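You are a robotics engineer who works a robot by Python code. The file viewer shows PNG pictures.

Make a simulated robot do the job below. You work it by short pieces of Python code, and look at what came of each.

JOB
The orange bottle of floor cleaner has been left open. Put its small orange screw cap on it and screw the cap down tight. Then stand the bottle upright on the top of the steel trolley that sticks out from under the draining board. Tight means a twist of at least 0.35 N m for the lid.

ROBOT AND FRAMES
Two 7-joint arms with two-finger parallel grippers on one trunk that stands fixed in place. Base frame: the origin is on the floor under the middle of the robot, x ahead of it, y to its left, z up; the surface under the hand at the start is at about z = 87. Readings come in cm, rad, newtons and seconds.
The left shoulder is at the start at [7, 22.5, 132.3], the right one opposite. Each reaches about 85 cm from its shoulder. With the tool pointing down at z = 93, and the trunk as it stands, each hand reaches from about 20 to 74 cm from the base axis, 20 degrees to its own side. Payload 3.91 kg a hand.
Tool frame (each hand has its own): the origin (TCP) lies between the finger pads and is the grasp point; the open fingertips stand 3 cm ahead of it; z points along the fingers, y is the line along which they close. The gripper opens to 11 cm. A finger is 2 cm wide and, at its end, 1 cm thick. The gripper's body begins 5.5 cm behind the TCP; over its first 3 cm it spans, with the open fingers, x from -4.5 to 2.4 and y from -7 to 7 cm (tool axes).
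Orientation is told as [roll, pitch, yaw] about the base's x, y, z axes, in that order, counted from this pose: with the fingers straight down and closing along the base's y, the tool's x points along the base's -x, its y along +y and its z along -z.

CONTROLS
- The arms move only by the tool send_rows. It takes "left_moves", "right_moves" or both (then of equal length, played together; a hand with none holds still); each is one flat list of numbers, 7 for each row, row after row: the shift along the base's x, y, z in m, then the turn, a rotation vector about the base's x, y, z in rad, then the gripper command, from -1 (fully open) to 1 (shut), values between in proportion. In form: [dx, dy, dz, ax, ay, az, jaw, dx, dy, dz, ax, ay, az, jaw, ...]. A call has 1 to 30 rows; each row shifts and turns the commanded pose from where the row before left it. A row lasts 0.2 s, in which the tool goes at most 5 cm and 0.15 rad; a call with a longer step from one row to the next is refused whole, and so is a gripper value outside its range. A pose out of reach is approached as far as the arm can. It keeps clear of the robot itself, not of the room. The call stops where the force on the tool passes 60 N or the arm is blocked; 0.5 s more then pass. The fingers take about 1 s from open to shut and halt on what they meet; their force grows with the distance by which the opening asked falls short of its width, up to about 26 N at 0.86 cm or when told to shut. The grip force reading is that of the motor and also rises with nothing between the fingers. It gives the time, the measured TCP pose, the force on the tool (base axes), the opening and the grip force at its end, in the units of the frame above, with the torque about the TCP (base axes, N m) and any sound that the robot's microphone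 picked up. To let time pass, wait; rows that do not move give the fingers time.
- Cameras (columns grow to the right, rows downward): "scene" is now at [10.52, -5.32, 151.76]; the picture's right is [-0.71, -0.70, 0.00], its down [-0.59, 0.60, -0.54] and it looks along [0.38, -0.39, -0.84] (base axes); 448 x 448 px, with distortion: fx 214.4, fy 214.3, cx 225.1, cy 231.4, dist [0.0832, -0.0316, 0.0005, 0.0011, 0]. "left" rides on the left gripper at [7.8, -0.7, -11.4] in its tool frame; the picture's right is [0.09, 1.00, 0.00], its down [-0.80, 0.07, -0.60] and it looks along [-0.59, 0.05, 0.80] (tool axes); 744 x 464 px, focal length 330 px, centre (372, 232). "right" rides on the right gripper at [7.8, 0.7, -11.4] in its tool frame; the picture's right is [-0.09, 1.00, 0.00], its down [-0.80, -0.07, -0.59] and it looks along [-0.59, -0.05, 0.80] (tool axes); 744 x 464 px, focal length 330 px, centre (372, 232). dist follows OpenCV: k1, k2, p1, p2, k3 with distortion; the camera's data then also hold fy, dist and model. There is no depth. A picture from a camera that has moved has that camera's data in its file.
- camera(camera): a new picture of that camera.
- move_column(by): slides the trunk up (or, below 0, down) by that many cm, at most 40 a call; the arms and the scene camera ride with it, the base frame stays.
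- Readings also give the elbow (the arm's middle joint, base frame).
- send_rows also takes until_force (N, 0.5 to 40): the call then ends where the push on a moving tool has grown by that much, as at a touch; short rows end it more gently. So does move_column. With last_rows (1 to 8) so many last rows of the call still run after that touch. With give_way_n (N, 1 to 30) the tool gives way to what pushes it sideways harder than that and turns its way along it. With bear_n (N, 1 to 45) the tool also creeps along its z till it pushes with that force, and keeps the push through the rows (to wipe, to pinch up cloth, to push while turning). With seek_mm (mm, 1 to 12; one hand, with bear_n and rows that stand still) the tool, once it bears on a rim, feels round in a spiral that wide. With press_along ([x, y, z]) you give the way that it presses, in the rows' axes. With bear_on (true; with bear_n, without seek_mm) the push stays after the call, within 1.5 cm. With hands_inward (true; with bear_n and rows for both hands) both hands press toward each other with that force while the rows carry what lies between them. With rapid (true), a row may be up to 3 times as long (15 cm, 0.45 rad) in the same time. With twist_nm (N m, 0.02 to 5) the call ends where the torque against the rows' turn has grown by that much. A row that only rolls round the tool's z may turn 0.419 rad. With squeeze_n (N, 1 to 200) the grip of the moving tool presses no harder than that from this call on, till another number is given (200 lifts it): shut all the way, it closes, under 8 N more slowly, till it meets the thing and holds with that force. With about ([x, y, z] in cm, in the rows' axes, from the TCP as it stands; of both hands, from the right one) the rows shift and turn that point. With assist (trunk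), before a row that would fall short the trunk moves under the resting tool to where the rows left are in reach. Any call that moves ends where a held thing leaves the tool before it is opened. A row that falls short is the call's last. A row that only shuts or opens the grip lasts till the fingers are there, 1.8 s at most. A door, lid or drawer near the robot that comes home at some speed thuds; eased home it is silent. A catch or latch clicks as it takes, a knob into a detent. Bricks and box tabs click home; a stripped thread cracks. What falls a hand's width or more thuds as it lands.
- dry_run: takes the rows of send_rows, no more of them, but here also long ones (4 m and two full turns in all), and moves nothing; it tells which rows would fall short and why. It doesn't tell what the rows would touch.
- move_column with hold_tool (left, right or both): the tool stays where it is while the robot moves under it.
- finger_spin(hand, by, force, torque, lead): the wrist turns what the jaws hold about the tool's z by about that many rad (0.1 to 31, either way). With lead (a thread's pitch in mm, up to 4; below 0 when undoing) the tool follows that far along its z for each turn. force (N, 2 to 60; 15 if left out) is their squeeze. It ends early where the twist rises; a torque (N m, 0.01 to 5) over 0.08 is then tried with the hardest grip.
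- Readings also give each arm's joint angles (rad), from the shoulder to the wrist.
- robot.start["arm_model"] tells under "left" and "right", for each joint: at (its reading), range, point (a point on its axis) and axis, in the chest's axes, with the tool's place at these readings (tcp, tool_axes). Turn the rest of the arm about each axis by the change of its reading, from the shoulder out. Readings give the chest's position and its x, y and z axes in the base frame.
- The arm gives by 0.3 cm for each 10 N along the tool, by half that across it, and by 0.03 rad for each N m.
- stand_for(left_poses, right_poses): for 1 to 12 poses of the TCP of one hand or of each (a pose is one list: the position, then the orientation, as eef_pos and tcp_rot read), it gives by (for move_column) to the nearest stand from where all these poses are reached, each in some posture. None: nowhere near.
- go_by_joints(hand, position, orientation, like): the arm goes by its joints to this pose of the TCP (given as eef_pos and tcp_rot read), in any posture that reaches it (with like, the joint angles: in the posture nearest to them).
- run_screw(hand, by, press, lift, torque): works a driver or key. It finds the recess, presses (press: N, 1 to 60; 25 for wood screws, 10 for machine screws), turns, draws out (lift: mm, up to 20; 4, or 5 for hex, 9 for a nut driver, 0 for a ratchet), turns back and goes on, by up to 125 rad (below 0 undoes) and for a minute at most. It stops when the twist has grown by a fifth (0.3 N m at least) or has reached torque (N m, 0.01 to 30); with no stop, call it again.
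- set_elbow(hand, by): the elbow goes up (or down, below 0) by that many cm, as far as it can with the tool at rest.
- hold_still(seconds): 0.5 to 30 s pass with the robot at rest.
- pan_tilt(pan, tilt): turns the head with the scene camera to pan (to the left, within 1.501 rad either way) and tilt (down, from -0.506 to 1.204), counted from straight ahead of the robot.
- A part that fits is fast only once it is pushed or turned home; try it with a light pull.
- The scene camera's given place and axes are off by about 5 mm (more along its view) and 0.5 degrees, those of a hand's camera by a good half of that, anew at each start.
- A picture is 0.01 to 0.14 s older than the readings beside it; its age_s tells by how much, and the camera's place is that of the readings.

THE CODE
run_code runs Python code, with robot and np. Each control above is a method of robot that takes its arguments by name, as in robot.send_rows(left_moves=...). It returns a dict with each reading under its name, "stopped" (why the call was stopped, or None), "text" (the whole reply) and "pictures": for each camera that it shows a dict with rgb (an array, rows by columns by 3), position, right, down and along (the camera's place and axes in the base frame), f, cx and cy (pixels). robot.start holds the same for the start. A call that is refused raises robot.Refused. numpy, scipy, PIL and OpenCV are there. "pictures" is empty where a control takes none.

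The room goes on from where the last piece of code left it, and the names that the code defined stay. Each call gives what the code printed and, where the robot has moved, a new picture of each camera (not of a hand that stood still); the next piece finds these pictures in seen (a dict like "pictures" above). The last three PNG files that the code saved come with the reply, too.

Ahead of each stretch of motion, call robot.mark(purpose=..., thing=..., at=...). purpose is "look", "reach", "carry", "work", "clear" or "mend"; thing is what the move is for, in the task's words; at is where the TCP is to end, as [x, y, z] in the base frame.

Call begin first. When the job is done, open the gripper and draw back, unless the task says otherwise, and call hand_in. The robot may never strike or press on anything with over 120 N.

Request:
begin()

```text
The code runs in /workdir/runs/start0.
t: 0.0
left_eef_pos: [47.36, -1.04, 126.0]
left_tcp_rot: [0.003, 0.002, -0.001]
left_ft_force: [-0.9, 0.6, 0.2]
left_torque: [-0.01, 0.0, -0.01]
left_opening: 11.03
left_grasp_force: 0.0
left_joint angles: [2.292, 0.093, -1.888, 1.424, -1.461, 0.74, 2.827]
left_elbow: [30.1, 23.36, 151.54]
right_eef_pos: [28.41, -34.01, 133.75]
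right_tcp_rot: [0.002, 0.0, 0.0]
right_ft_force: [-0.1, -0.1, -0.2]
right_torque: [0.03, 0.0, 0.01]
right_opening: 11.01
right_grasp_force: 0.1
right_joint angles: [0.431, 2.546, 0.131, 2.19, -1.464, 1.1, 2.093]
right_elbow: [-1.53, -38.83, 155.87]
trunk travel left (down, up): [-81.8, 12.2]
chest position: [0.31, -0.14, 132.26]
chest axes: [[1.0, -0.0002, -0.0029], [0.0002, 1.0, 0.0014], [0.0029, -0.0014, 1.0]]
head pan, tilt: [-0.789, 0.995]
at 0 s; pictures: scene, right, left
```

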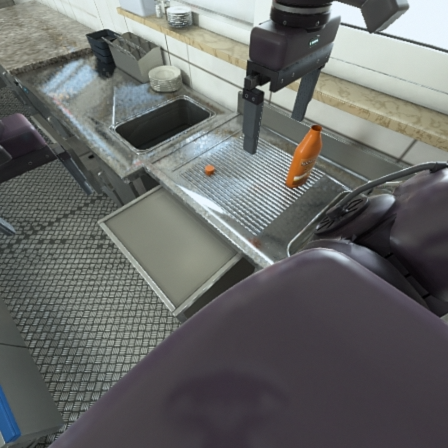

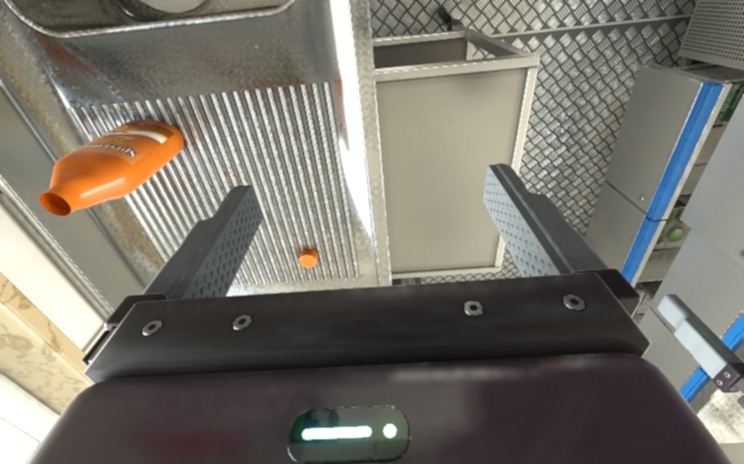

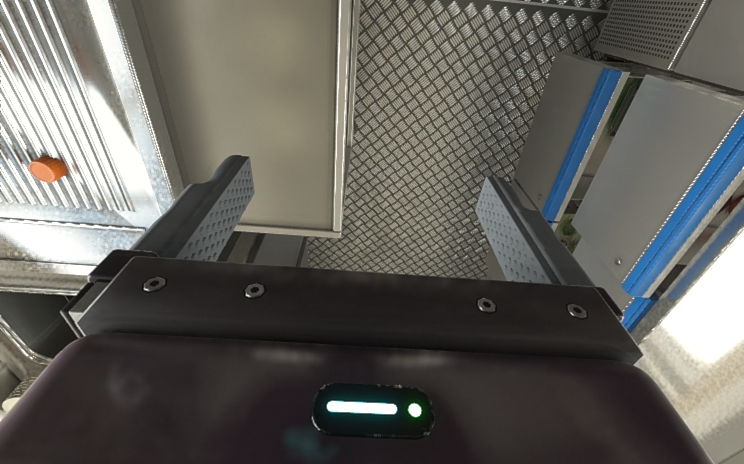

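```python
import cv2, json
from PIL import Image
S=robot.start
print({k:v for k,v in S.items() if k not in('pictures','text')})
for c,p in S['pictures'].items():
    print(c,{k:v for k,v in p.items() if k!='rgb'})
    Image.fromarray(p['rgb']).resize((p['rgb'].shape[1]*2+ (448 if c=='scene' else 0),p['rgb'].shape[0]*2+(448 if c=='scene' else 0)),Image.LANCZOS).save(c+'_0.png')
```

```text
{'stopped': None, 't': 0.0, 'left_eef_pos': [47.36, -1.04, 126.0], 'left_tcp_rot': [0.003, 0.002, -0.001], 'left_ft_force': [-0.9, 0.6, 0.2], 'left_torque': [-0.01, 0.0, -0.01], 'left_opening': 11.03, 'left_grasp_force': 0.0, 'left_joint angles': [2.292, 0.093, -1.888, 1.424, -1.461, 0.74, 2.827], 'left_elbow': [30.1, 23.36, 151.54], 'right_eef_pos': [28.41, -34.01, 133.75], 'right_tcp_rot': [0.002, 0.0, 0.0], 'right_ft_force': [-0.1, -0.1, -0.2], 'right_torque': [0.03, 0.0, 0.01], 'right_opening': 11.01, 'right_grasp_force': 0.1, 'right_joint angles': [0.431, 2.546, 0.131, 2.19, -1.464, 1.1, 2.093], 'right_elbow': [-1.53, -38.83, 155.87], 'trunk travel left (down, up)': [-81.8, 12.2], 'chest position': [0.31, -0.14, 132.26], 'chest axes': [[1.0, -0.0002, -0.0029], [0.0002, 1.0, 0.0014], [0.0029, -0.0014, 1.0]], 'head pan, tilt': [-0.789, 0.995], 'arm_model': {'left': {'at': [2.29144, 0.0918, -1.88914, 1.42436, -1.46049, 0.74054, 2.82691], 'range': [[-1.15192, 2.96706], [-0.40143, 2.56563], [-2.56563, 2.56563], [0.03491, 2.51327], [-1.46608, 1.46608], [-2.00713, 2.00713], [-3.00197, 3.00197]], 'point': [[6.62, 15.69, 0.02], [6.62, 22.69, 0.01], [13.33, 23.52, 5.94], [29.55, 23.58, 19.43], [41.73, -2.25, 18.57], [46.57, -0.7, 13.06], [46.6, -0.71, 7.56]], 'axis': [[0.0, -1.0, 0.0014], [-0.662, 0.0011, 0.7495], [-0.7463, -0.0926, -0.6591], [0.6073, 0.3107, -0.7313], [-0.6986, -0.2296, -0.6777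], [-0.3092, 0.951, -0.0034], [-0.0049, 0.002, 1.0]], 'slides': [False, False, False, False, False, False, False], 'tcp': [46.67, -0.74, -5.94], 'tool_axes': [[-1.0, 0.0003, -0.0049], [0.0003, 1.0, -0.002], [0.0049, -0.002, -1.0]]}, 'right': {'at': [0.4304, 2.54661, 0.1309, 2.19091, -1.46416, 1.09938, 2.09282], 'range': [[-1.15192, 2.96706], [-0.40143, 2.56563], [-2.56563, 2.56563], [0.03491, 2.51327], [-1.46608, 1.46608], [-2.00713, 2.00713], [-3.00197, 3.00197]], 'point': [[6.62, -15.31, 0.06], [6.62, -22.31, 0.07], [3.49, -27.34, 6.84], [-2.08, -38.87, 23.61], [24.28, -27.87, 24.13], [27.63, -33.67, 20.75], [27.66, -33.68, 15.25]], 'axis': [[0.0, -1.0, 0.0014], [-0.9076, -0.0006, -0.4199], [-0.3478, -0.5594, 0.7524], [-0.3518, 0.8217, 0.4483], [0.222, -0.392, 0.8928], [0.8668, 0.4987, 0.0035], [0.0051, -0.0019, -1.0]], 'slides': [False, False, False, False, False, False, False], 'tcp': [27.73, -33.7, 1.75], 'tool_axes': [[-1.0, 0.0, -0.0051], [0.0, 1.0, -0.0019], [0.0051, -0.0019, -1.0]]}}}
scene {'position': array([ 10.52,  -5.32, 151.76]), 'right': array([-0.7092, -0.705 ,  0.001 ]), 'down': array([-0.5925,  0.5953, -0.5427]), 'along': array([ 0.382 , -0.3855, -0.8399]), 'f': 214.4, 'cx': 225.1, 'cy': 231.4, 'fy': 214.3, 'dist': array([ 0.0832, -0.0316,  0.0005,  0.0011,  0.    ]), 'model': 'radial', 'age_s': 0.03}
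right {'position': array([ 20.68, -33.3 , 145.21]), 'right': array([ 8.820e-02,  9.961e-01, -2.000e-04]), 'down': array([ 0.8013, -0.0708,  0.594 ]), 'along': array([ 0.5917, -0.0526, -0.8045]), 'f': 330.5, 'cx': 372.0, 'cy': 232.0, 'age_s': 0.052}
left {'position': array([ 39.67,  -1.81, 137.54]), 'right': array([-0.0882,  0.9961,  0.0013]), 'down': array([0.8012, 0.0701, 0.5943]), 'along': array([ 0.5919,  0.0534, -0.8043]), 'f': 330.5, 'cx': 372.0, 'cy': 232.0, 'age_s': 0.022}
at 0 s; pictures: scene_0.png, right_0.png, left_0.png
```

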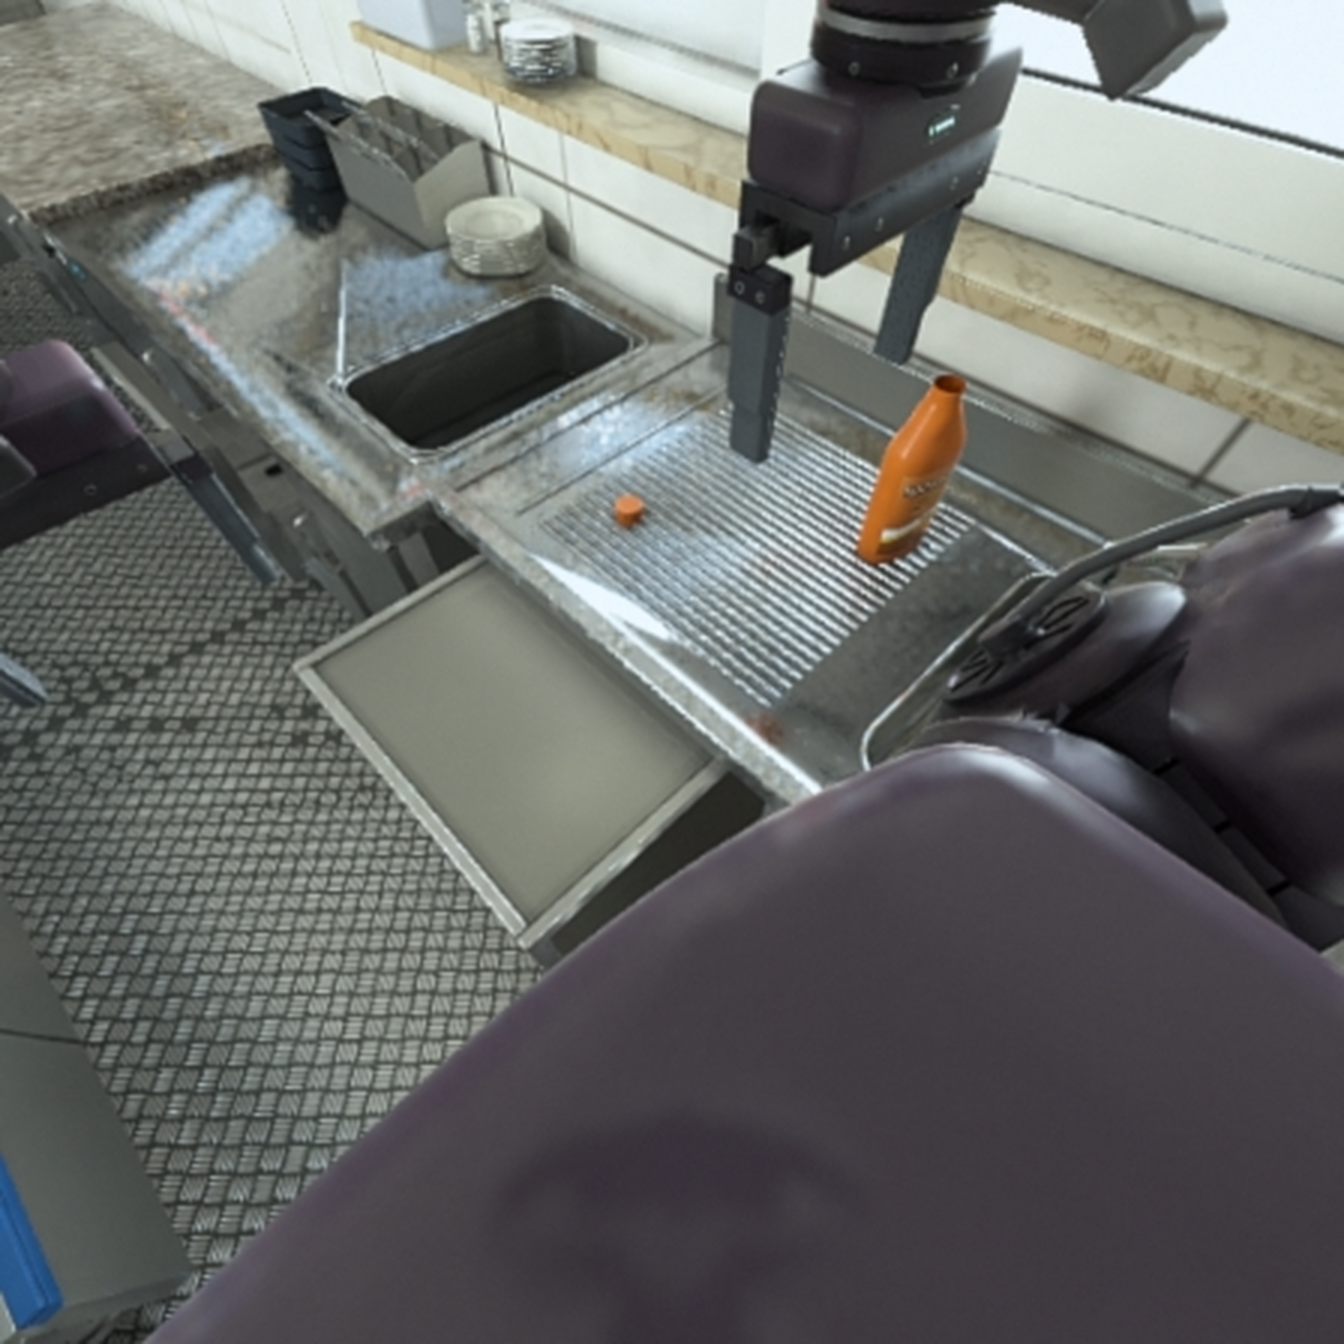

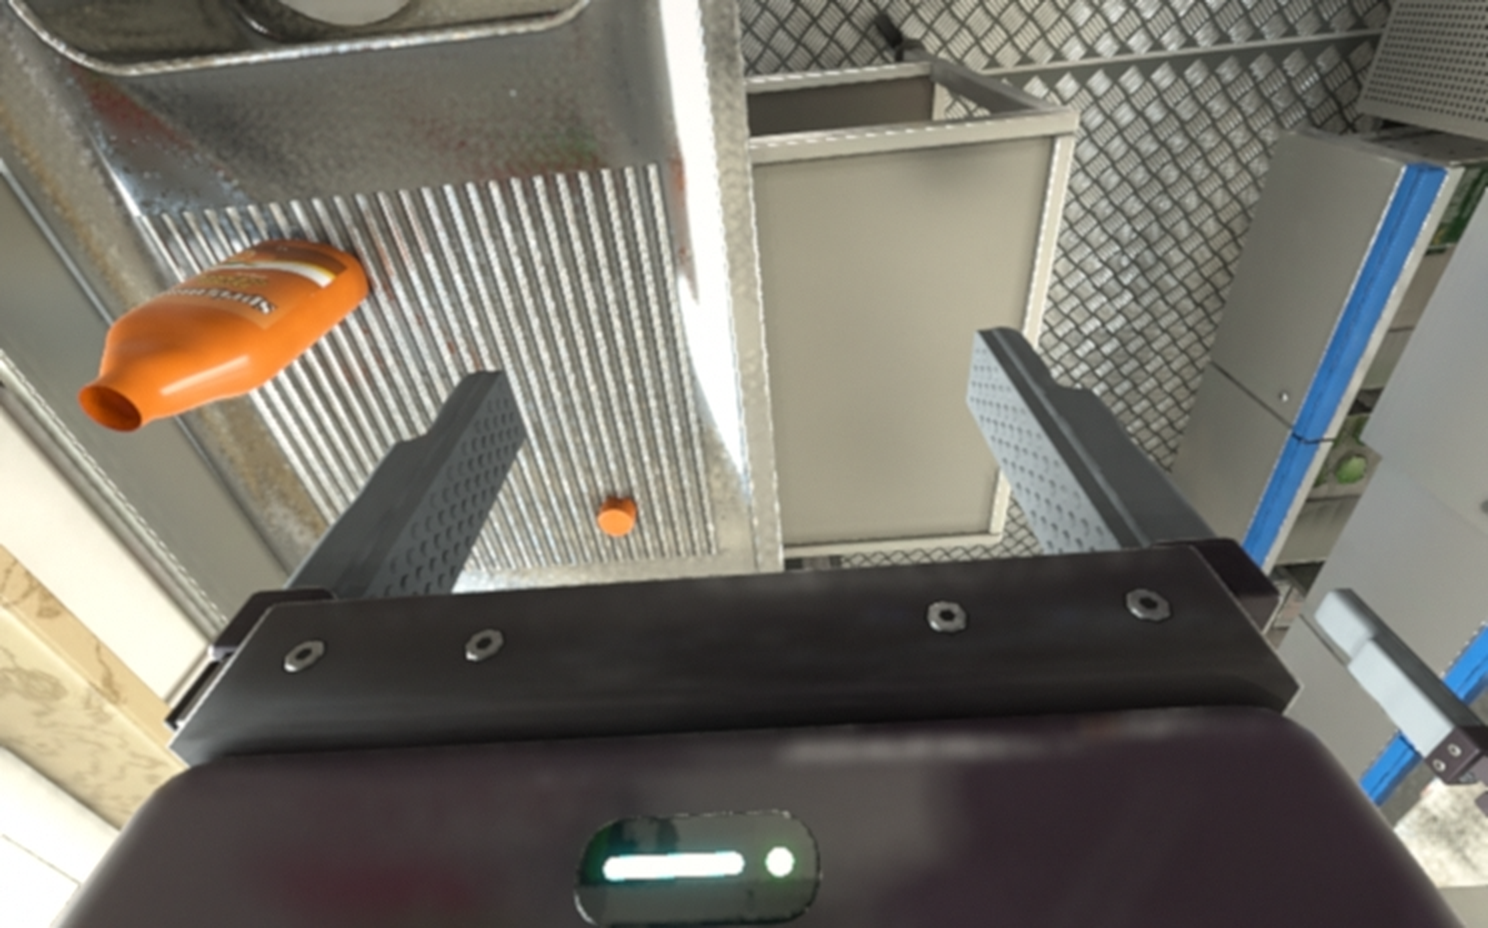

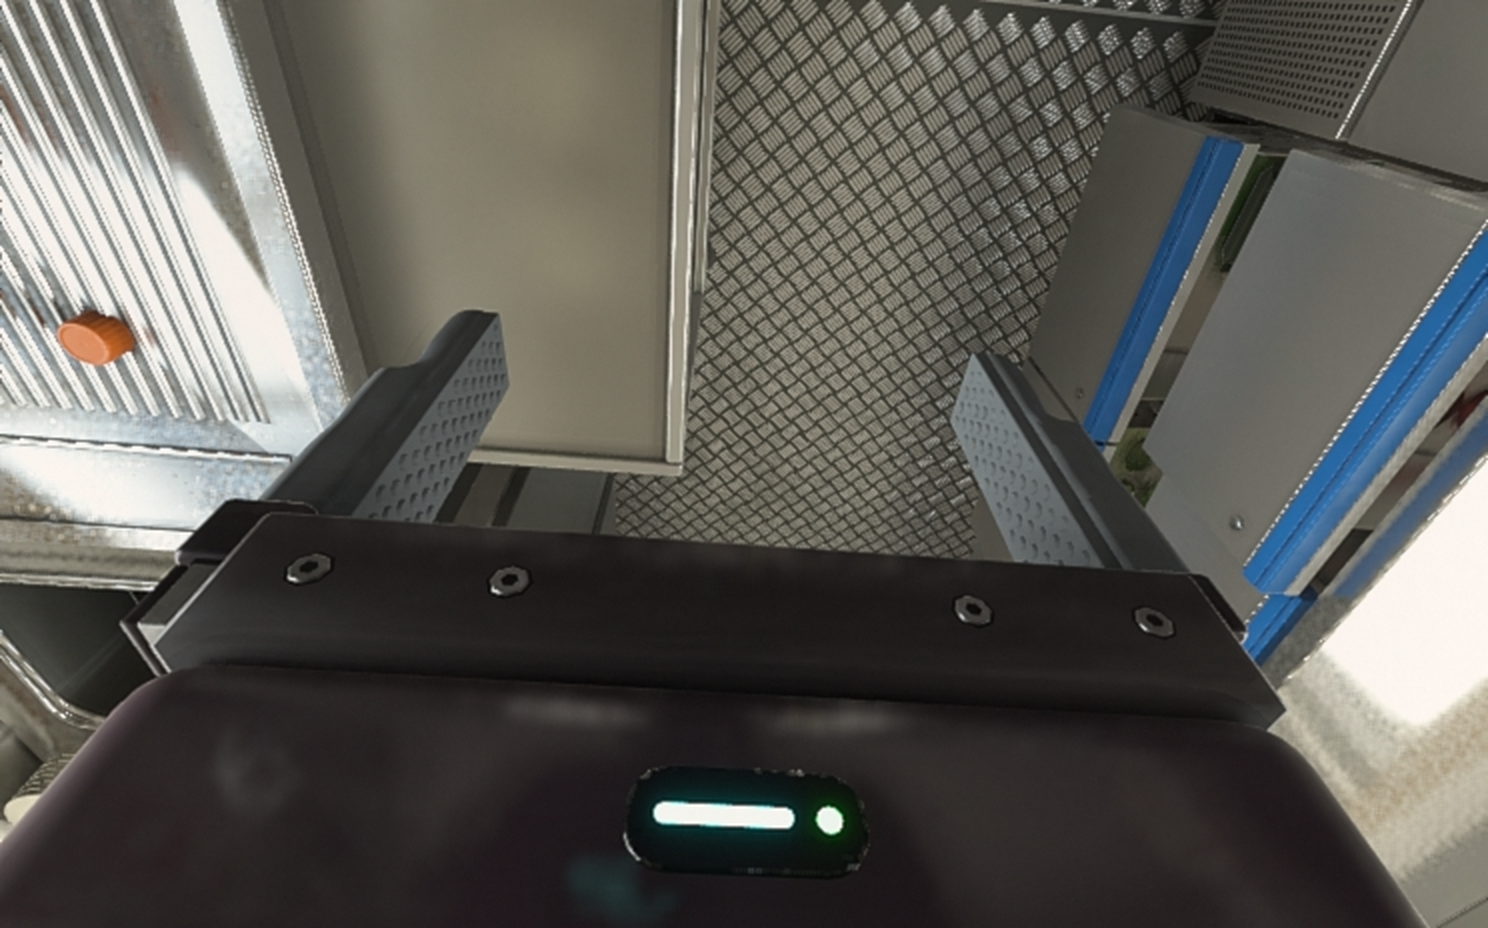

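```python
from scipy.spatial.transform import Rotation as Rot
from scipy.optimize import least_squares
np.set_printoptions(precision=3,suppress=True,linewidth=150)
def ray(p,u,v):
    if 'dist' in p and p['dist'] is not None:
        K=np.array([[p['f'],0,p['cx']],[0,p.get('fy',p['f']),p['cy']],[0,0,1]])
        x,y=cv2.undistortPoints(np.array([[[u,v]]],float),K,np.array(p['dist'],float))[0,0]
    else: x,y=(u-p['cx'])/p['f'],(v-p['cy'])/p['f']
    d=np.array(p['along'])+x*np.array(p['right'])+y*np.array(p['down'])
    return np.array(p['position'],float),d/np.linalg.norm(d)
def proj(p,X):
    X=np.atleast_2d(np.array(X,float))-p['position']
    C=np.stack([X@p['right'],X@p['down'],X@p['along']],1)
    K=np.array([[p['f'],0,p['cx']],[0,p.get('fy',p['f']),p['cy']],[0,0,1]])
    d=np.array(p['dist'],float) if 'dist' in p else np.zeros(5)
    return cv2.projectPoints(C,np.zeros(3),np.zeros(3),K,d)[0][:,0]
def tri(*obs):
    A=np.zeros((3,3));b=np.zeros(3);R=[]
    for p,u,v in obs:
        o,d=ray(p,u,v);M=np.eye(3)-np.outer(d,d);A+=M;b+=M@o;R.append((o,M))
    X=np.linalg.solve(A,b)
    return X,[round(float(np.linalg.norm(M@(X-o))),2) for o,M in R]
def onz(p,u,v,z):
    o,d=ray(p,u,v);return o+d*(z-o[2])/d[2]
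def crop(p,u0,v0,u1,v1,s,name,pts=None):
    im=Image.fromarray(p['rgb'][v0:v1,u0:u1]).resize(((u1-u0)*s,(v1-v0)*s),Image.BICUBIC)
    a=np.array(im).copy()
    if pts is not None:
        for u,v in pts: cv2.circle(a,(int(round((u-u0+.5)*s-.5)),int(round((v-v0+.5)*s-.5))),1,(0,255,0),-1)
    if name: Image.fromarray(a).save(name)
    return a
P0=S['pictures'];sc,rc,lc=P0['scene'],P0['right'],P0['left']
print('cap top',tri((sc,628/3,503/3),(rc,616/2,519/2),(lc,85/2,342/2)))
print('cap top',tri((rc,616/2,519/2),(lc,85/2,342/2)))
print('neck',tri((sc,949/3,384/3),(rc,110/2,408/2)))
print('trolley far corner',tri((sc,296/3,667/3),(rc,1001/2,543/2),(lc,683/2,472/2)))
print('trolley near corner',tri((sc,522/3,943/3),(rc,1077/2,115/2)))
crop(sc,270,110,340,200,10,'a.png')
crop(rc,30,105,200,230,7,'b.png')
```

```text
cap top (array([ 67.49 , -52.1  ,  89.259]), [0.83, 0.61, 0.24])
cap top (array([ 67.606, -51.696,  89.744]), [0.15, 0.15])
neck (array([ 38.786, -76.67 , 108.205]), [0.86, 0.86])
trolley far corner (array([83.017, -4.994, 80.574]), [1.24, 0.91, 0.53])
trolley near corner (array([33.003, -4.785, 79.508]), [0.2, 0.2])
at 0 s; pictures: a.png, b.png
```

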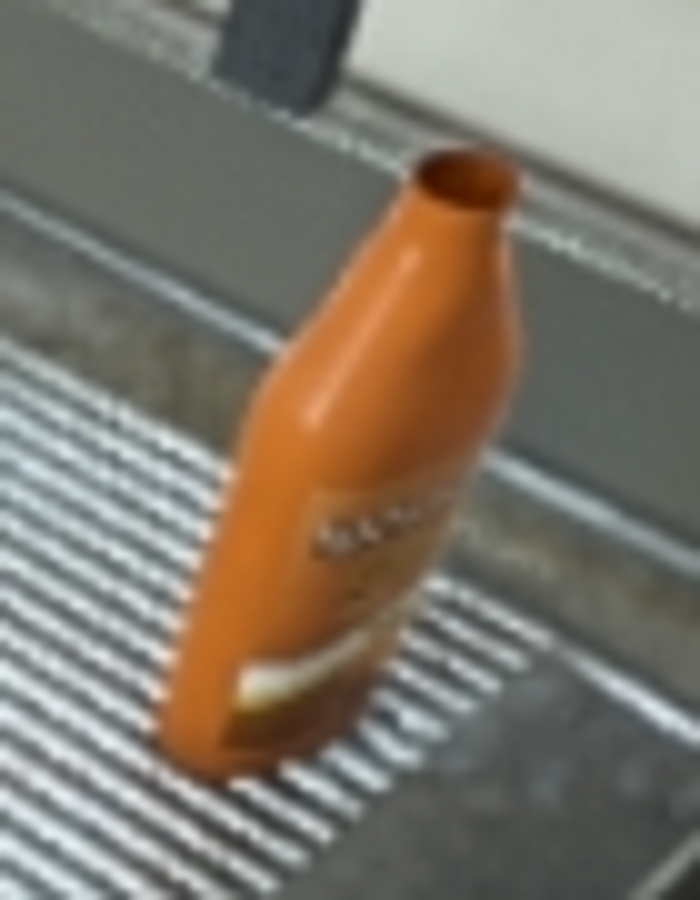

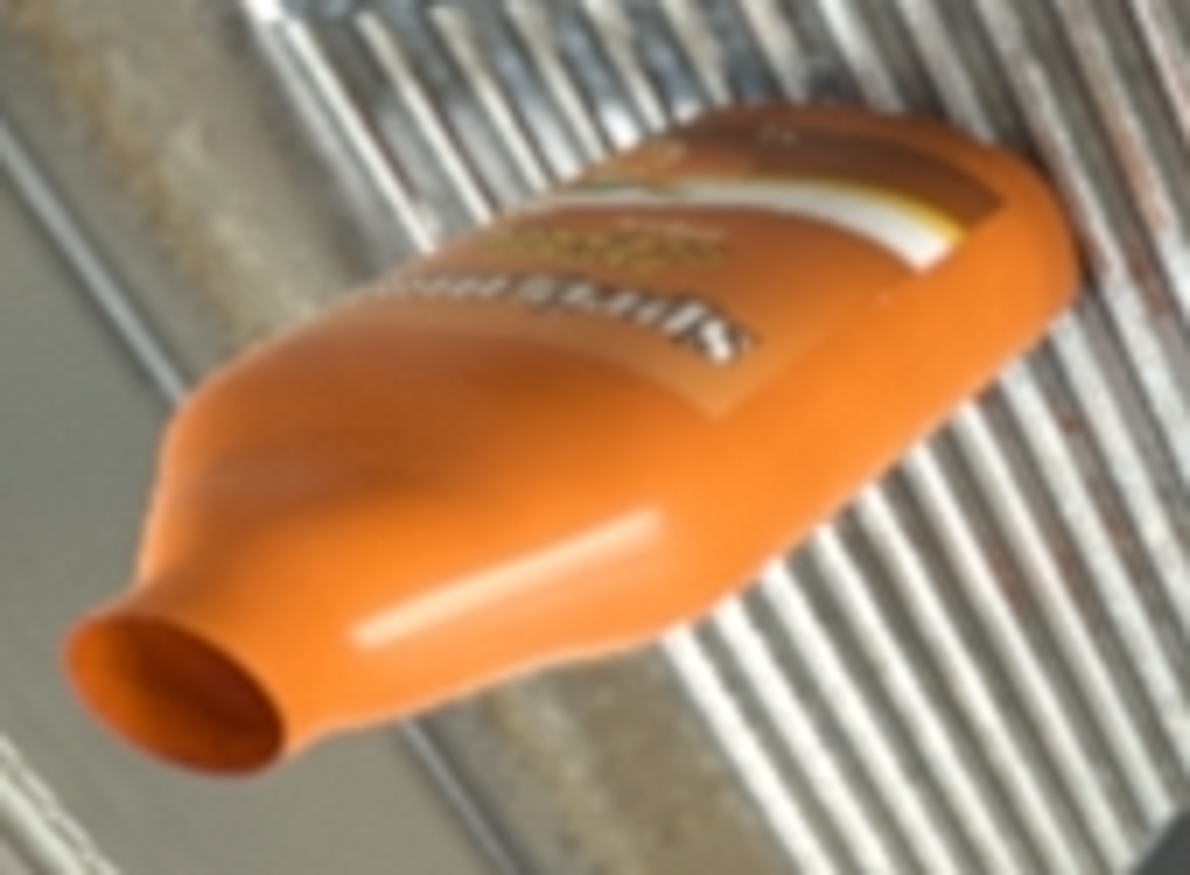

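```python
from skimage import measure
```

```text
Traceback (most recent call last):
  File "code3", line 2, in <module>
    from skimage import measure
ModuleNotFoundError: No module named 'skimage'
at 0 s; pictures: none, as the robot has not moved
```

```python
def omask(p,box,up=4,thr=60):
    u0,v0,u1,v1=box
    a=cv2.resize(p['rgb'][v0:v1,u0:u1].astype(np.float32),None,fx=up,fy=up,interpolation=cv2.INTER_CUBIC)
    sat=(a[...,0]-a[...,2])/(a[...,0]+20)
    m=((sat>thr/150)&(a[...,0]>a[...,1]*1.15)).astype(np.uint8)
    m=cv2.morphologyEx(m,cv2.MORPH_CLOSE,np.ones((9,9),np.uint8))
    cs,_=cv2.findContours(m,cv2.RETR_EXTERNAL,cv2.CHAIN_APPROX_NONE)
    c=max(cs,key=cv2.contourArea)[:,0].astype(float)
    return (c+.5)/up-.5+[u0,v0]
cr=omask(rc,(30,105,200,230)); cs_=omask(sc,(270,110,340,200))
def rings(q,z0=87.2,n=48):
    x,y,yaw,a,b,hs,hn,H,rn=q
    t=np.linspace(0,2*np.pi,n,endpoint=False)
    def ring(a,b,h):
        e=np.stack([a*np.cos(t),b*np.sin(t)],1)@np.array([[np.cos(yaw),np.sin(yaw)],[-np.sin(yaw),np.cos(yaw)]])
        return np.c_[e+[x,y],np.full(n,z0+h)]
    return [ring(a,b,0),ring(a,b,hs),ring(rn,rn,hn),ring(rn,rn,H)]
def sd(p,q,pts,z0):
    R=[proj(p,r) for r in rings(q,z0)]
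    ds=[]
    for i in range(3):
        h=cv2.convexHull(np.vstack([R[i],R[i+1]]).astype(np.float32))
        ds.append([-cv2.pointPolygonTest(h,(float(u),float(v)),True) for u,v in pts])
    return np.min(ds,0)
for z0 in (86.5,87.2):
    f=lambda q:np.r_[sd(rc,q,cr[::10],z0)]
    r=least_squares(f,[38,-73,1.4,5,3,16,22,24,1.7],diff_step=2e-3,loss='soft_l1',f_scale=.5)
    print(z0,r.x,np.std(r.fun)); q=r.x
a=crop(rc,30,105,200,230,7,'b.png',np.vstack([proj(rc,x) for x in rings(q)]+[cr[::10]]))
a=crop(sc,270,110,340,200,10,'a.png',np.vstack([proj(sc,x) for x in rings(q)]))
for n,(u,v) in dict(edge1=(748,20),edge2=(783,570),rib1=(660,165),rib2=(715,553),ribb=(145,218),sink=(570,15)).items(): print(n,onz(rc,u/2,v/2,87))
```

```text
86.5 [ 39.077 -74.79    1.332   6.077   1.15   16.731  21.405  23.189   1.873] 7.053319422856868
87.2 [ 39.334 -75.365   1.398   6.382   1.915  14.231  20.573  22.002   1.893] 7.037852135521764
edge1 [ 23.291 -33.252  87.   ]
edge2 [ 80.215 -33.725  87.   ]
rib1 [ 32.506 -41.282  87.   ]
rib2 [ 76.577 -41.803  87.   ]
ribb [ 32.803 -86.034  87.   ]
sink [ 21.845 -46.153  87.   ]
at 0 s; pictures: b.png, a.png
```

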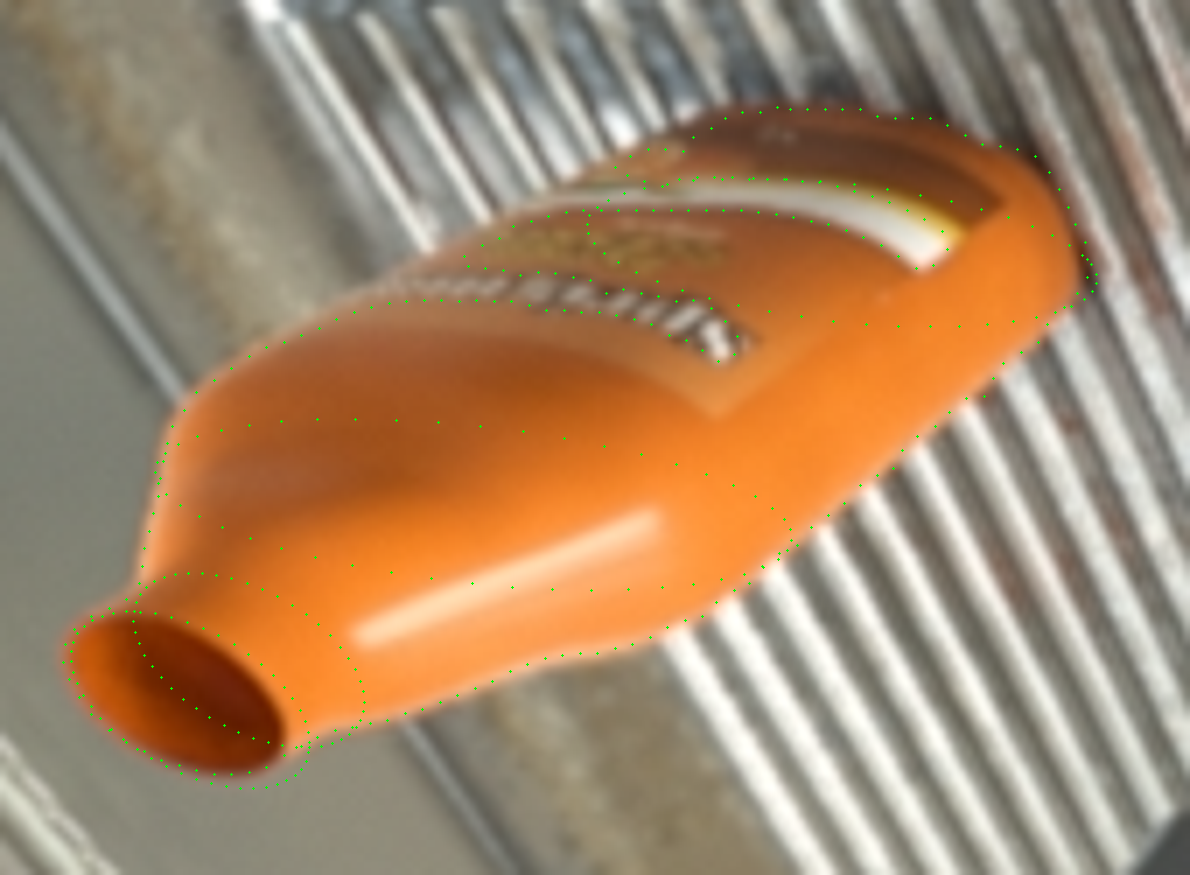

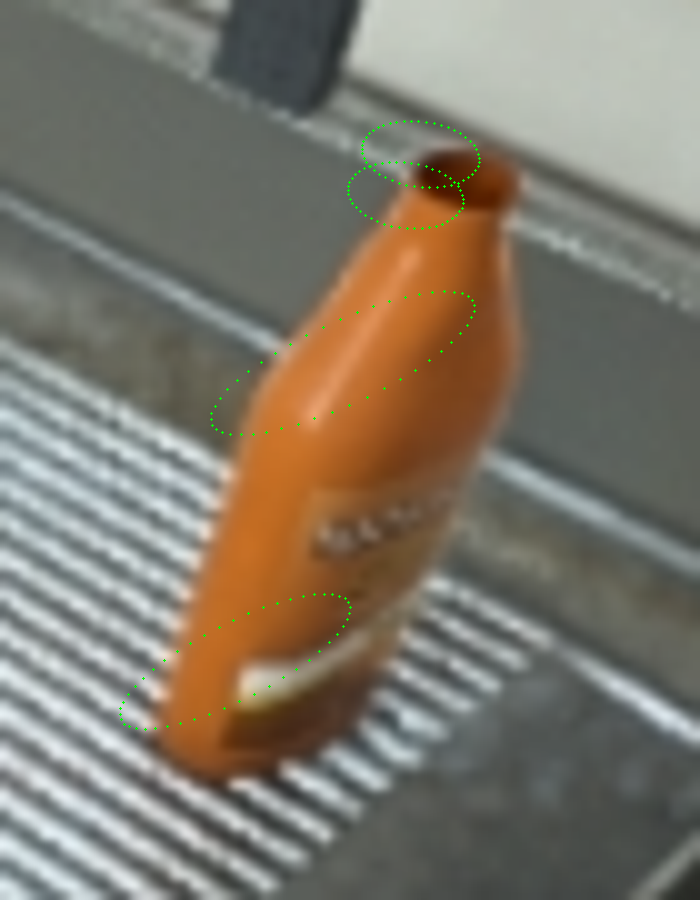

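```python
cv=lambda pts,u0,v0,s:(np.array(pts,float)+.5)/s-.5+[u0,v0]
ol=cv([(720,108),(780,102),(850,105),(920,122),(990,150),(1040,180),(1070,230),(1080,280),(1065,312),(1000,372),(920,442),(820,525),(730,598),(670,632),(600,650),(540,665),(480,692),(410,718),(335,735),(290,756),(240,775),(170,765),(100,720),(66,665),(90,615),(138,585),(148,520),(165,440),(185,400),(250,350),(350,290),(430,250),(500,213),(600,165),(670,130)],30,105,7)
mo=cv([(66,660),(85,622),(130,610),(190,625),(250,668),(285,725),(275,762),(230,775),(170,763),(100,718)],30,105,7)
ols=cv([(162,735),(180,770),(230,783),(290,765),(360,725),(400,650),(440,560),(490,450),(520,360),(512,290),(505,230),(520,185),(470,148),(420,165),(400,205),(330,295),(260,390),(235,470),(200,600)],270,110,10)
def rd(p,ring,pts):
    h=cv2.convexHull(proj(p,ring).astype(np.float32))
    return np.array([cv2.pointPolygonTest(h,(float(u),float(v)),True) for u,v in pts])
for z0 in (85.5,86.5,87.2):
    f=lambda q:np.r_[sd(rc,q[:9],ol,z0),rd(rc,rings(q[:9],z0)[3],mo),sd(sc,q[:9],ols+q[9:],z0),(q[9:]-0)*.05]
    r=least_squares(f,[38,-75,1.4,5,3,16,21,23,1.7,.1,.1],diff_step=1e-3,x_scale=1)
    print(z0,r.x,np.std(r.fun)); q=r.x[:9]
a=crop(rc,30,105,200,230,7,'b.png',np.vstack([proj(rc,x) for x in rings(q)]))
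a=crop(sc,270,110,340,200,10,'a.png',np.vstack([proj(sc,x) for x in rings(q)])-r.x[9:])
crop(lc,15,140,85,200,12,'c.png')
```

```text
85.5 [ 39.674 -76.59    1.537   6.378   3.822  14.585  21.428  22.79    1.814  -4.131  -2.036] 0.40108053098952784
86.5 [ 39.346 -75.844   1.534   6.254   3.752  14.37   21.087  22.427   1.784  -3.877  -2.583] 0.4002521125613198
87.2 [ 39.118 -75.323   1.531   6.169   3.703  14.217  20.847  22.171   1.762  -3.698  -2.977] 0.4005635135700515
at 0 s; pictures: b.png, a.png, c.png
```

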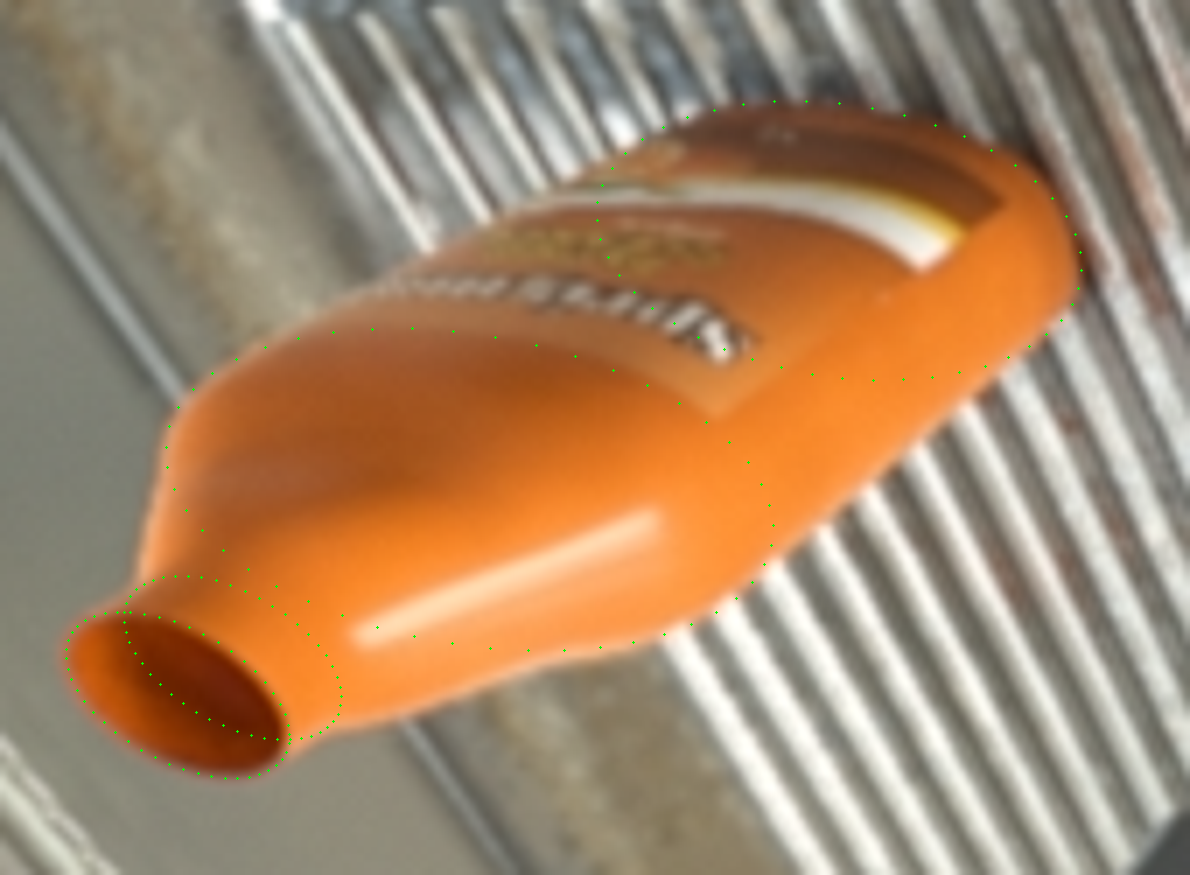

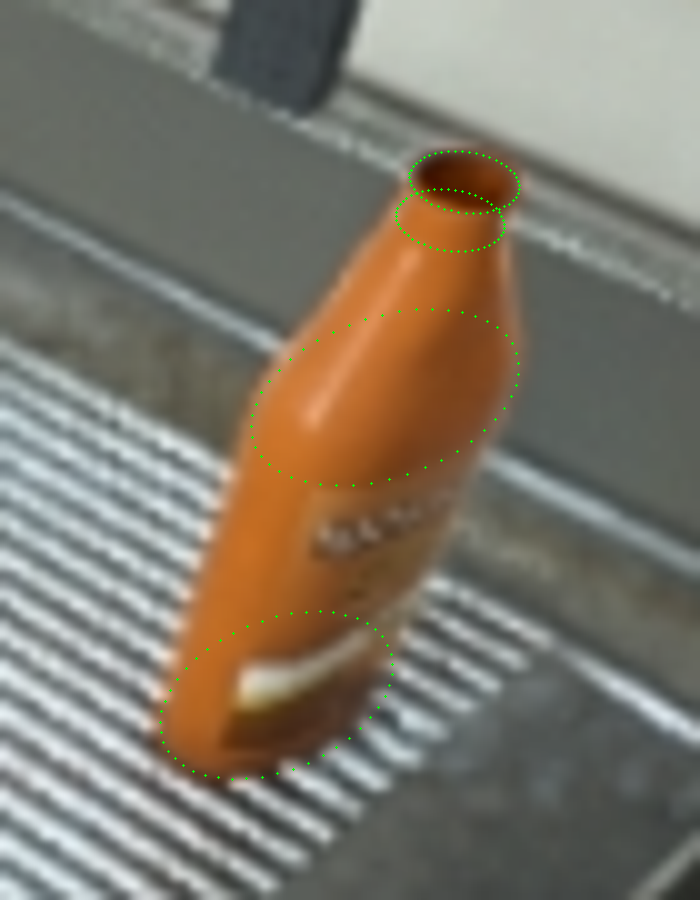

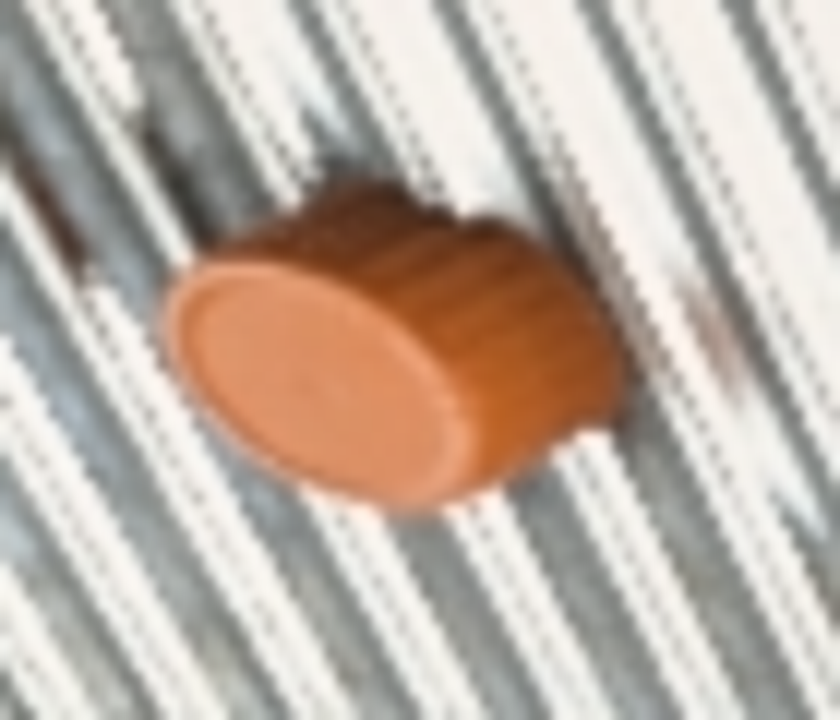

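```python
R0=np.diag([-1.,1,-1])
def Rof(rpy): return Rot.from_euler('xyz',rpy).as_matrix()@R0
def rpyof(R): return Rot.from_matrix(R@R0.T).as_euler('xyz')
AM=S['arm_model']
def fk(h,q,chest=(0.31,-0.14,132.26),full=False):
    m=AM[h];R=np.eye(3);t=np.zeros(3);pts=[]
    for i in range(7):
        a=np.array(m['axis'][i]);a=a/np.linalg.norm(a);p=np.array(m['point'][i])
        pts.append(R@p+t)
        Ri=Rot.from_rotvec(a*(q[i]-m['at'][i])).as_matrix()
        t=t+R@(p-Ri@p);R=R@Ri
    CA=np.array(S['chest axes']).T
    X=CA@(R@np.array(m['tcp'])+t)+chest;RR=CA@R@np.array(m['tool_axes']).T
    if full: return X,RR,np.array(pts)@CA.T+chest
    return X,RR
def ik(h,X,R,cz,q0,w=1e-2):
    rg=np.array(AM[h]['range']);q0=np.clip(q0,rg[:,0]+.02,rg[:,1]-.02)
    def f(q):
        x,r=fk(h,q,(0.31,-0.14,cz))
        return np.r_[x-X,30*Rot.from_matrix(r@R.T).as_rotvec(),w*(q-q0)]
    r=least_squares(f,q0,bounds=(rg[:,0]+.01,rg[:,1]-.01))
    return r.x,np.linalg.norm(r.fun[:3]),np.linalg.norm(r.fun[3:6])/30
print(fk('right',S['right_joint angles']))
for cz in (132,122,116,112,108,104):
    print(cz,'cap',ik('right',np.array([67.6,-51.7,90.3]),Rof([0,0,0]),cz,np.array([1.5,1,0,.5,0,1.3,1])))
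    print(cz,'neck',ik('right',np.array([39.2,-75.5,112]),Rof([0,0,0]),cz,np.array([1.5,1,0,.5,0,1.3,1])))
for pose in ([67.6,-51.7,90.3,0,0,0],[39.2,-75.5,112,0,0,0],[45,-18,103,0,0,0]):
    print(robot.stand_for(right_poses=[pose])['text'])
print(robot.stand_for(right_poses=[[67.6,-51.7,90.3,0,0,0],[39.2,-75.5,112,0,0,0],[45,-18,103,0,0,0]]))
```

```text
(array([ 28.056, -33.836, 133.914]), array([[-1.   ,  0.   ,  0.003],
       [ 0.   ,  1.   ,  0.001],
       [-0.003,  0.001, -1.   ]]))
132 cap (array([ 1.329,  0.223,  2.556,  0.045, -1.456,  1.997,  1.443]), np.float64(19.255247136071105), np.float64(0.38827195519009444))
132 neck (array([ 1.638,  0.857,  2.556,  0.095, -1.456,  1.997,  0.768]), np.float64(6.381321300477962), np.float64(0.14003197944029502))
122 cap (array([ 1.436,  0.251,  2.556,  0.045, -1.456,  1.997,  1.407]), np.float64(14.31121852235838), np.float64(0.292949052286301))
122 neck (array([ 1.778,  0.89 ,  2.556,  0.045, -1.361,  1.99 ,  0.843]), np.float64(2.2517727798138916), np.float64(0.011989592611187531))
116 cap (array([ 1.505,  0.266,  2.556,  0.045, -1.456,  1.997,  1.388]), np.float64(11.806695200590882), np.float64(0.23434627444561337))
116 neck (array([ 2.026,  0.859,  2.556,  0.136, -0.927,  1.839,  1.252]), np.float64(0.598348570364324), np.float64(0.007554379458162006))
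112 cap (array([ 1.552,  0.275,  2.556,  0.045, -1.456,  1.997,  1.376]), np.float64(10.362252190849368), np.float64(0.19676289727772048))
112 neck (array([ 2.316,  0.804,  2.483,  0.364, -0.469,  1.713,  1.687]), np.float64(9.859636072438847e-06), np.float64(2.2841665502325181e-07))
108 cap (array([ 1.601,  0.283,  2.556,  0.045, -1.456,  1.997,  1.365]), np.float64(9.125118611267501), np.float64(0.16307720436407183))
108 neck (array([ 2.282,  0.894,  2.55 ,  0.122, -0.001,  1.868,  2.117]), np.float64(0.06732770259839524), np.float64(0.001333608715610594))
104 cap (array([ 1.652,  0.289,  2.556,  0.045, -1.456,  1.997,  1.355]), np.float64(8.126670107909806), np.float64(0.13780340229578))
104 neck (array([ 2.356,  0.86 ,  2.493,  0.122, -0.   ,  1.905,  2.117]), np.float64(1.180028118236328), np.float64(0.023046028247969672))
by: None
by: 0.0
by: 0.0
{'stopped': None, 'text': 'by: None', 'by': None, 'pictures': {}}
at 0 s; pictures: scene
```

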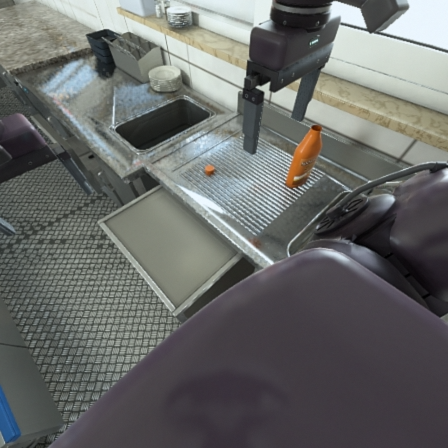

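```python
rng=np.random.default_rng(0)
def ikm(h,X,R,cz,n=12,q0=None):
    rg=np.array(AM[h]['range']);out=[]
    for i in range(n):
        s=rng.uniform(rg[:,0],rg[:,1]) if (q0 is None or i) else np.array(q0)
        out.append(ik(h,np.array(X,float),R,cz,s,w=1e-3))
    out.sort(key=lambda o:round(o[1]+30*o[2],2));return out
def lean(az,l,yaw):
    # tool z leans by l toward azimuth az, with yaw about the tool
    ax=np.array([np.sin(az),-np.cos(az),0])
    return Rot.from_rotvec(ax*l).as_matrix()@Rof([0,0,yaw])
az=np.arctan2(-29.2,60.6);print(az)
for cz in (132,122,112):
  for l in (0,.1,.2,.3,.45):
    o=ikm('right',[67.6,-51.7,90.3],lean(az,l,az),cz,6)[0]
    print(cz,l,o[0],round(o[1],2),round(o[2],3))
for cz in (132,122,112):
    for o in ikm('right',[39.2,-75.5,112],Rof([0,0,0]),cz,8)[:3]: print('neck',cz,o[0],round(o[1],2),round(o[2],3))
for l in (0.1,.15,.2,.3,.4,.5):
    R=lean(az,l,az);print(l,rpyof(R),robot.stand_for(right_poses=[[67.6,-51.7,90.3,*rpyof(R)]])['text'])
```

```text
-0.44902099257817873
132 0 [ 1.383  0.411  2.556  0.281  0.845  0.719 -2.251] 5.14 0.133
132 0.1 [ 1.124  0.41   0.189  0.122 -0.    -1.14  -0.   ] 2.43 0.045
132 0.2 [ 1.113  0.408  0.193  0.122 -0.    -1.054 -0.   ] 1.18 0.021
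132 0.3 [ 1.094  0.421  0.133  0.125 -0.106 -0.96   0.119] 0.0 0.0
132 0.45 [ 1.257  0.555 -1.757  0.297 -0.766  0.111  1.913] 0.0 0.0
122 0 [ 1.289  0.433  0.121  0.122 -0.    -1.402 -0.   ] 1.75 0.036
122 0.1 [ 1.509  0.435 -2.556  0.222 -0.911  0.872  2.243] 2.18 0.064
122 0.2 [ 1.272  0.512 -0.084  0.136 -0.61  -1.169  0.595] 0.0 0.0
122 0.3 [ 1.532  0.503 -2.317  0.316 -0.913  0.56   2.163] 0.0 0.0
122 0.45 [ 1.669  0.732 -2.273  0.782 -0.762  0.216  2.287] 0.0 0.0
112 0 [ 1.452  0.446  0.051  0.122 -0.    -1.566 -0.   ] 0.92 0.019
112 0.1 [ 1.301  0.455  0.128  0.365 -0.194 -1.594  0.171] 0.0 0.0
112 0.2 [ 1.123  0.429  0.216  0.653 -0.235 -1.62   0.203] 0.0 0.0
112 0.3 [ 1.391  0.604 -0.321  0.289 -1.156 -1.101  1.151] 0.0 0.0
112 0.45 [ 1.178  0.705 -0.352  0.675 -1.237 -0.975  1.377] 0.0 0.0
neck 132 [-0.9    2.206 -0.333  0.725 -0.591  1.171  1.629] 0.0 0.0
neck 132 [ 1.188  1.071  0.541  0.282 -1.117 -1.791 -0.032] 0.0 0.0
neck 132 [ 2.303  0.889  2.556  0.825 -0.055  1.18   2.072] 0.0 0.0
neck 122 [ 2.406  0.818  2.556  0.711 -0.425  1.376  1.761] 0.0 0.0
neck 122 [ 1.551  1.076  0.379  0.241 -1.026 -1.997 -0.097] 0.0 0.0
neck 122 [2.392 0.879 2.332 0.628 0.648 1.397 2.669] 0.0 0.0
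neck 112 [2.467 0.807 2.412 0.502 0.049 1.639 2.161] 0.0 0.0
neck 112 [2.464 0.804 2.413 0.503 0.024 1.639 2.139] 0.0 0.0
neck 112 [-0.71   2.35  -0.707  0.487 -0.174  1.647  1.961] 0.0 0.0
0.1 [ 0.    -0.1   -0.449] by: None
0.15 [-0.    -0.15  -0.449] by: None
0.2 [-0.    -0.2   -0.449] by: None
0.3 [ 0.    -0.3   -0.449] by: -20.0
0.4 [-0.    -0.4   -0.449] by: -20.0
0.5 [-0.    -0.5   -0.449] by: -20.0
at 0 s; pictures: scene
```

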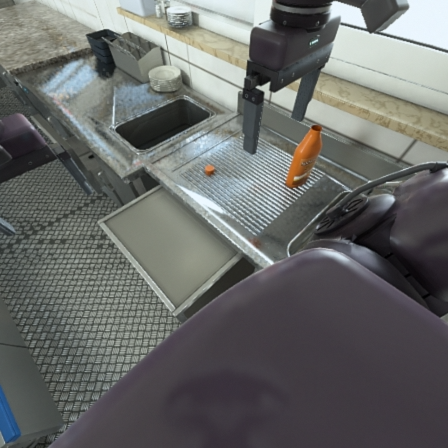

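```python
def yz(p,u,v,y):
    o,d=ray(p,u,v);return o+d*(y-o[1])/d[1]
for y in (-85,-90,-95,-100):
    print(y,'right shelf top edge',yz(rc,0/2,605/2,y),yz(rc,130/2,745/2,y),'bottom',yz(rc,0,540/2,y),yz(rc,165/2,715/2,y))
    print(y,'scene shelf top edge',yz(sc,352/3,25/3,y),yz(sc,740/3,195/3,y),yz(sc,960/3,275/3,y),yz(sc,1340/3,425/3,y),'bottom',yz(sc,960/3,302/3,y))
print('splash base',onz(rc,0,170/2,87),onz(rc,300/2,580/2,87),onz(sc,800/3,385/3,87),onz(sc,1050/3,570/3,87))
def rowsto(X0,Ra,X1,Rb,j0,j1=None,n=None,vmax=4.5,wmax=.13):
    d=(np.array(X1,float)-X0);w=Rot.from_matrix(Rb@Ra.T).as_rotvec()
    if n is None:n=int(max(1,np.ceil(np.linalg.norm(d)/vmax),np.ceil(np.linalg.norm(w)/wmax)))
    j1=j0 if j1 is None else j1
    return [[*(d/100/n),*(w/n),j0+(j1-j0)*(i+1)/n] for i in range(n)]
flat=lambda rows:[float(x) for r in rows for x in r]
X0=np.array(S['right_eef_pos']);Ra=Rof(S['right_tcp_rot'])
for l in (.2,.3,.4):
    print(l,robot.dry_run(right_moves=flat(rowsto(X0,Ra,[67.6,-51.7,90.3+20],lean(az,l,az),0)))['text'])
print(robot.dry_run(right_moves=flat(rowsto(X0,Ra,[39.2,-75.5,112],Rof([0,0,-1]),0)))['text'])
print(robot.dry_run(right_moves=flat(rowsto(X0,Ra,[39.2,-75.5,132],Rof([0,0,-1]),0)))['text'])
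```

```text
-85 right shelf top edge [ 49.527 -85.    115.745] [ 64.299 -85.    116.908] bottom [ 46.25  -85.    113.016] [ 65.141 -85.    113.78 ]
-85 scene shelf top edge [174.126 -85.    113.828] [ 77.625 -85.    113.392] [ 44.527 -85.    114.299] [  5.885 -85.    113.897] bottom [ 43.432 -85.    111.845]
-90 right shelf top edge [ 52.317 -90.    112.896] [ 68.517 -90.    114.171] bottom [ 48.723 -90.    109.903] [ 69.441 -90.    110.74 ]
-90 scene shelf top edge [184.392 -90.    111.447] [ 81.836 -90.    110.984] [ 46.661 -90.    111.948] [  5.594 -90.    111.521] bottom [ 45.497 -90.    109.34 ]
-95 right shelf top edge [ 55.106 -95.    110.046] [ 72.736 -95.    111.433] bottom [ 51.196 -95.    106.79 ] [ 73.741 -95.    107.7  ]
-95 scene shelf top edge [194.659 -95.    109.067] [ 86.047 -95.    108.576] [ 48.795 -95.    109.597] [  5.303 -95.    109.145] bottom [ 47.563 -95.    106.835]
-100 right shelf top edge [  57.896 -100.     107.196] [  76.954 -100.     108.696] bottom [  53.669 -100.     103.676] [  78.041 -100.     104.66 ]
-100 scene shelf top edge [ 204.925 -100.     106.687] [  90.257 -100.     106.169] [  50.929 -100.     107.247] [   5.013 -100.     106.769] bottom [  49.628 -100.     104.331]
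splash base [ 28.09  -95.531  87.   ] [ 76.641 -94.336  87.   ] [ 68.993 -94.132  87.   ] [ 18.556 -84.157  87.   ]
0.2 right hand would fall short: row 11 (row 11: joint 1, 2 at its end (1 is at the shoulder); short by 4.0 cm and 0.035 rad; another posture of the arm reaches the last pose; with assist the robot looks for a place from which the rows are in reach)
0.3 right hand would fall short: row 11 (row 11: joint 1, 2 at its end (1 is at the shoulder); short by 1.1 cm and 0.017 rad; another posture of the arm reaches the last pose; with assist the robot looks for a place from which the rows are in reach)
0.4 every row is in reach
every row is in reach
right hand would fall short: row 10 (row 10: the arm would meet the robot's body; short by 0.7 cm and 0.017 rad; another posture of the arm reaches the last pose; with assist the robot looks for a place from which the rows are in reach)
at 0 s; pictures: scene
```

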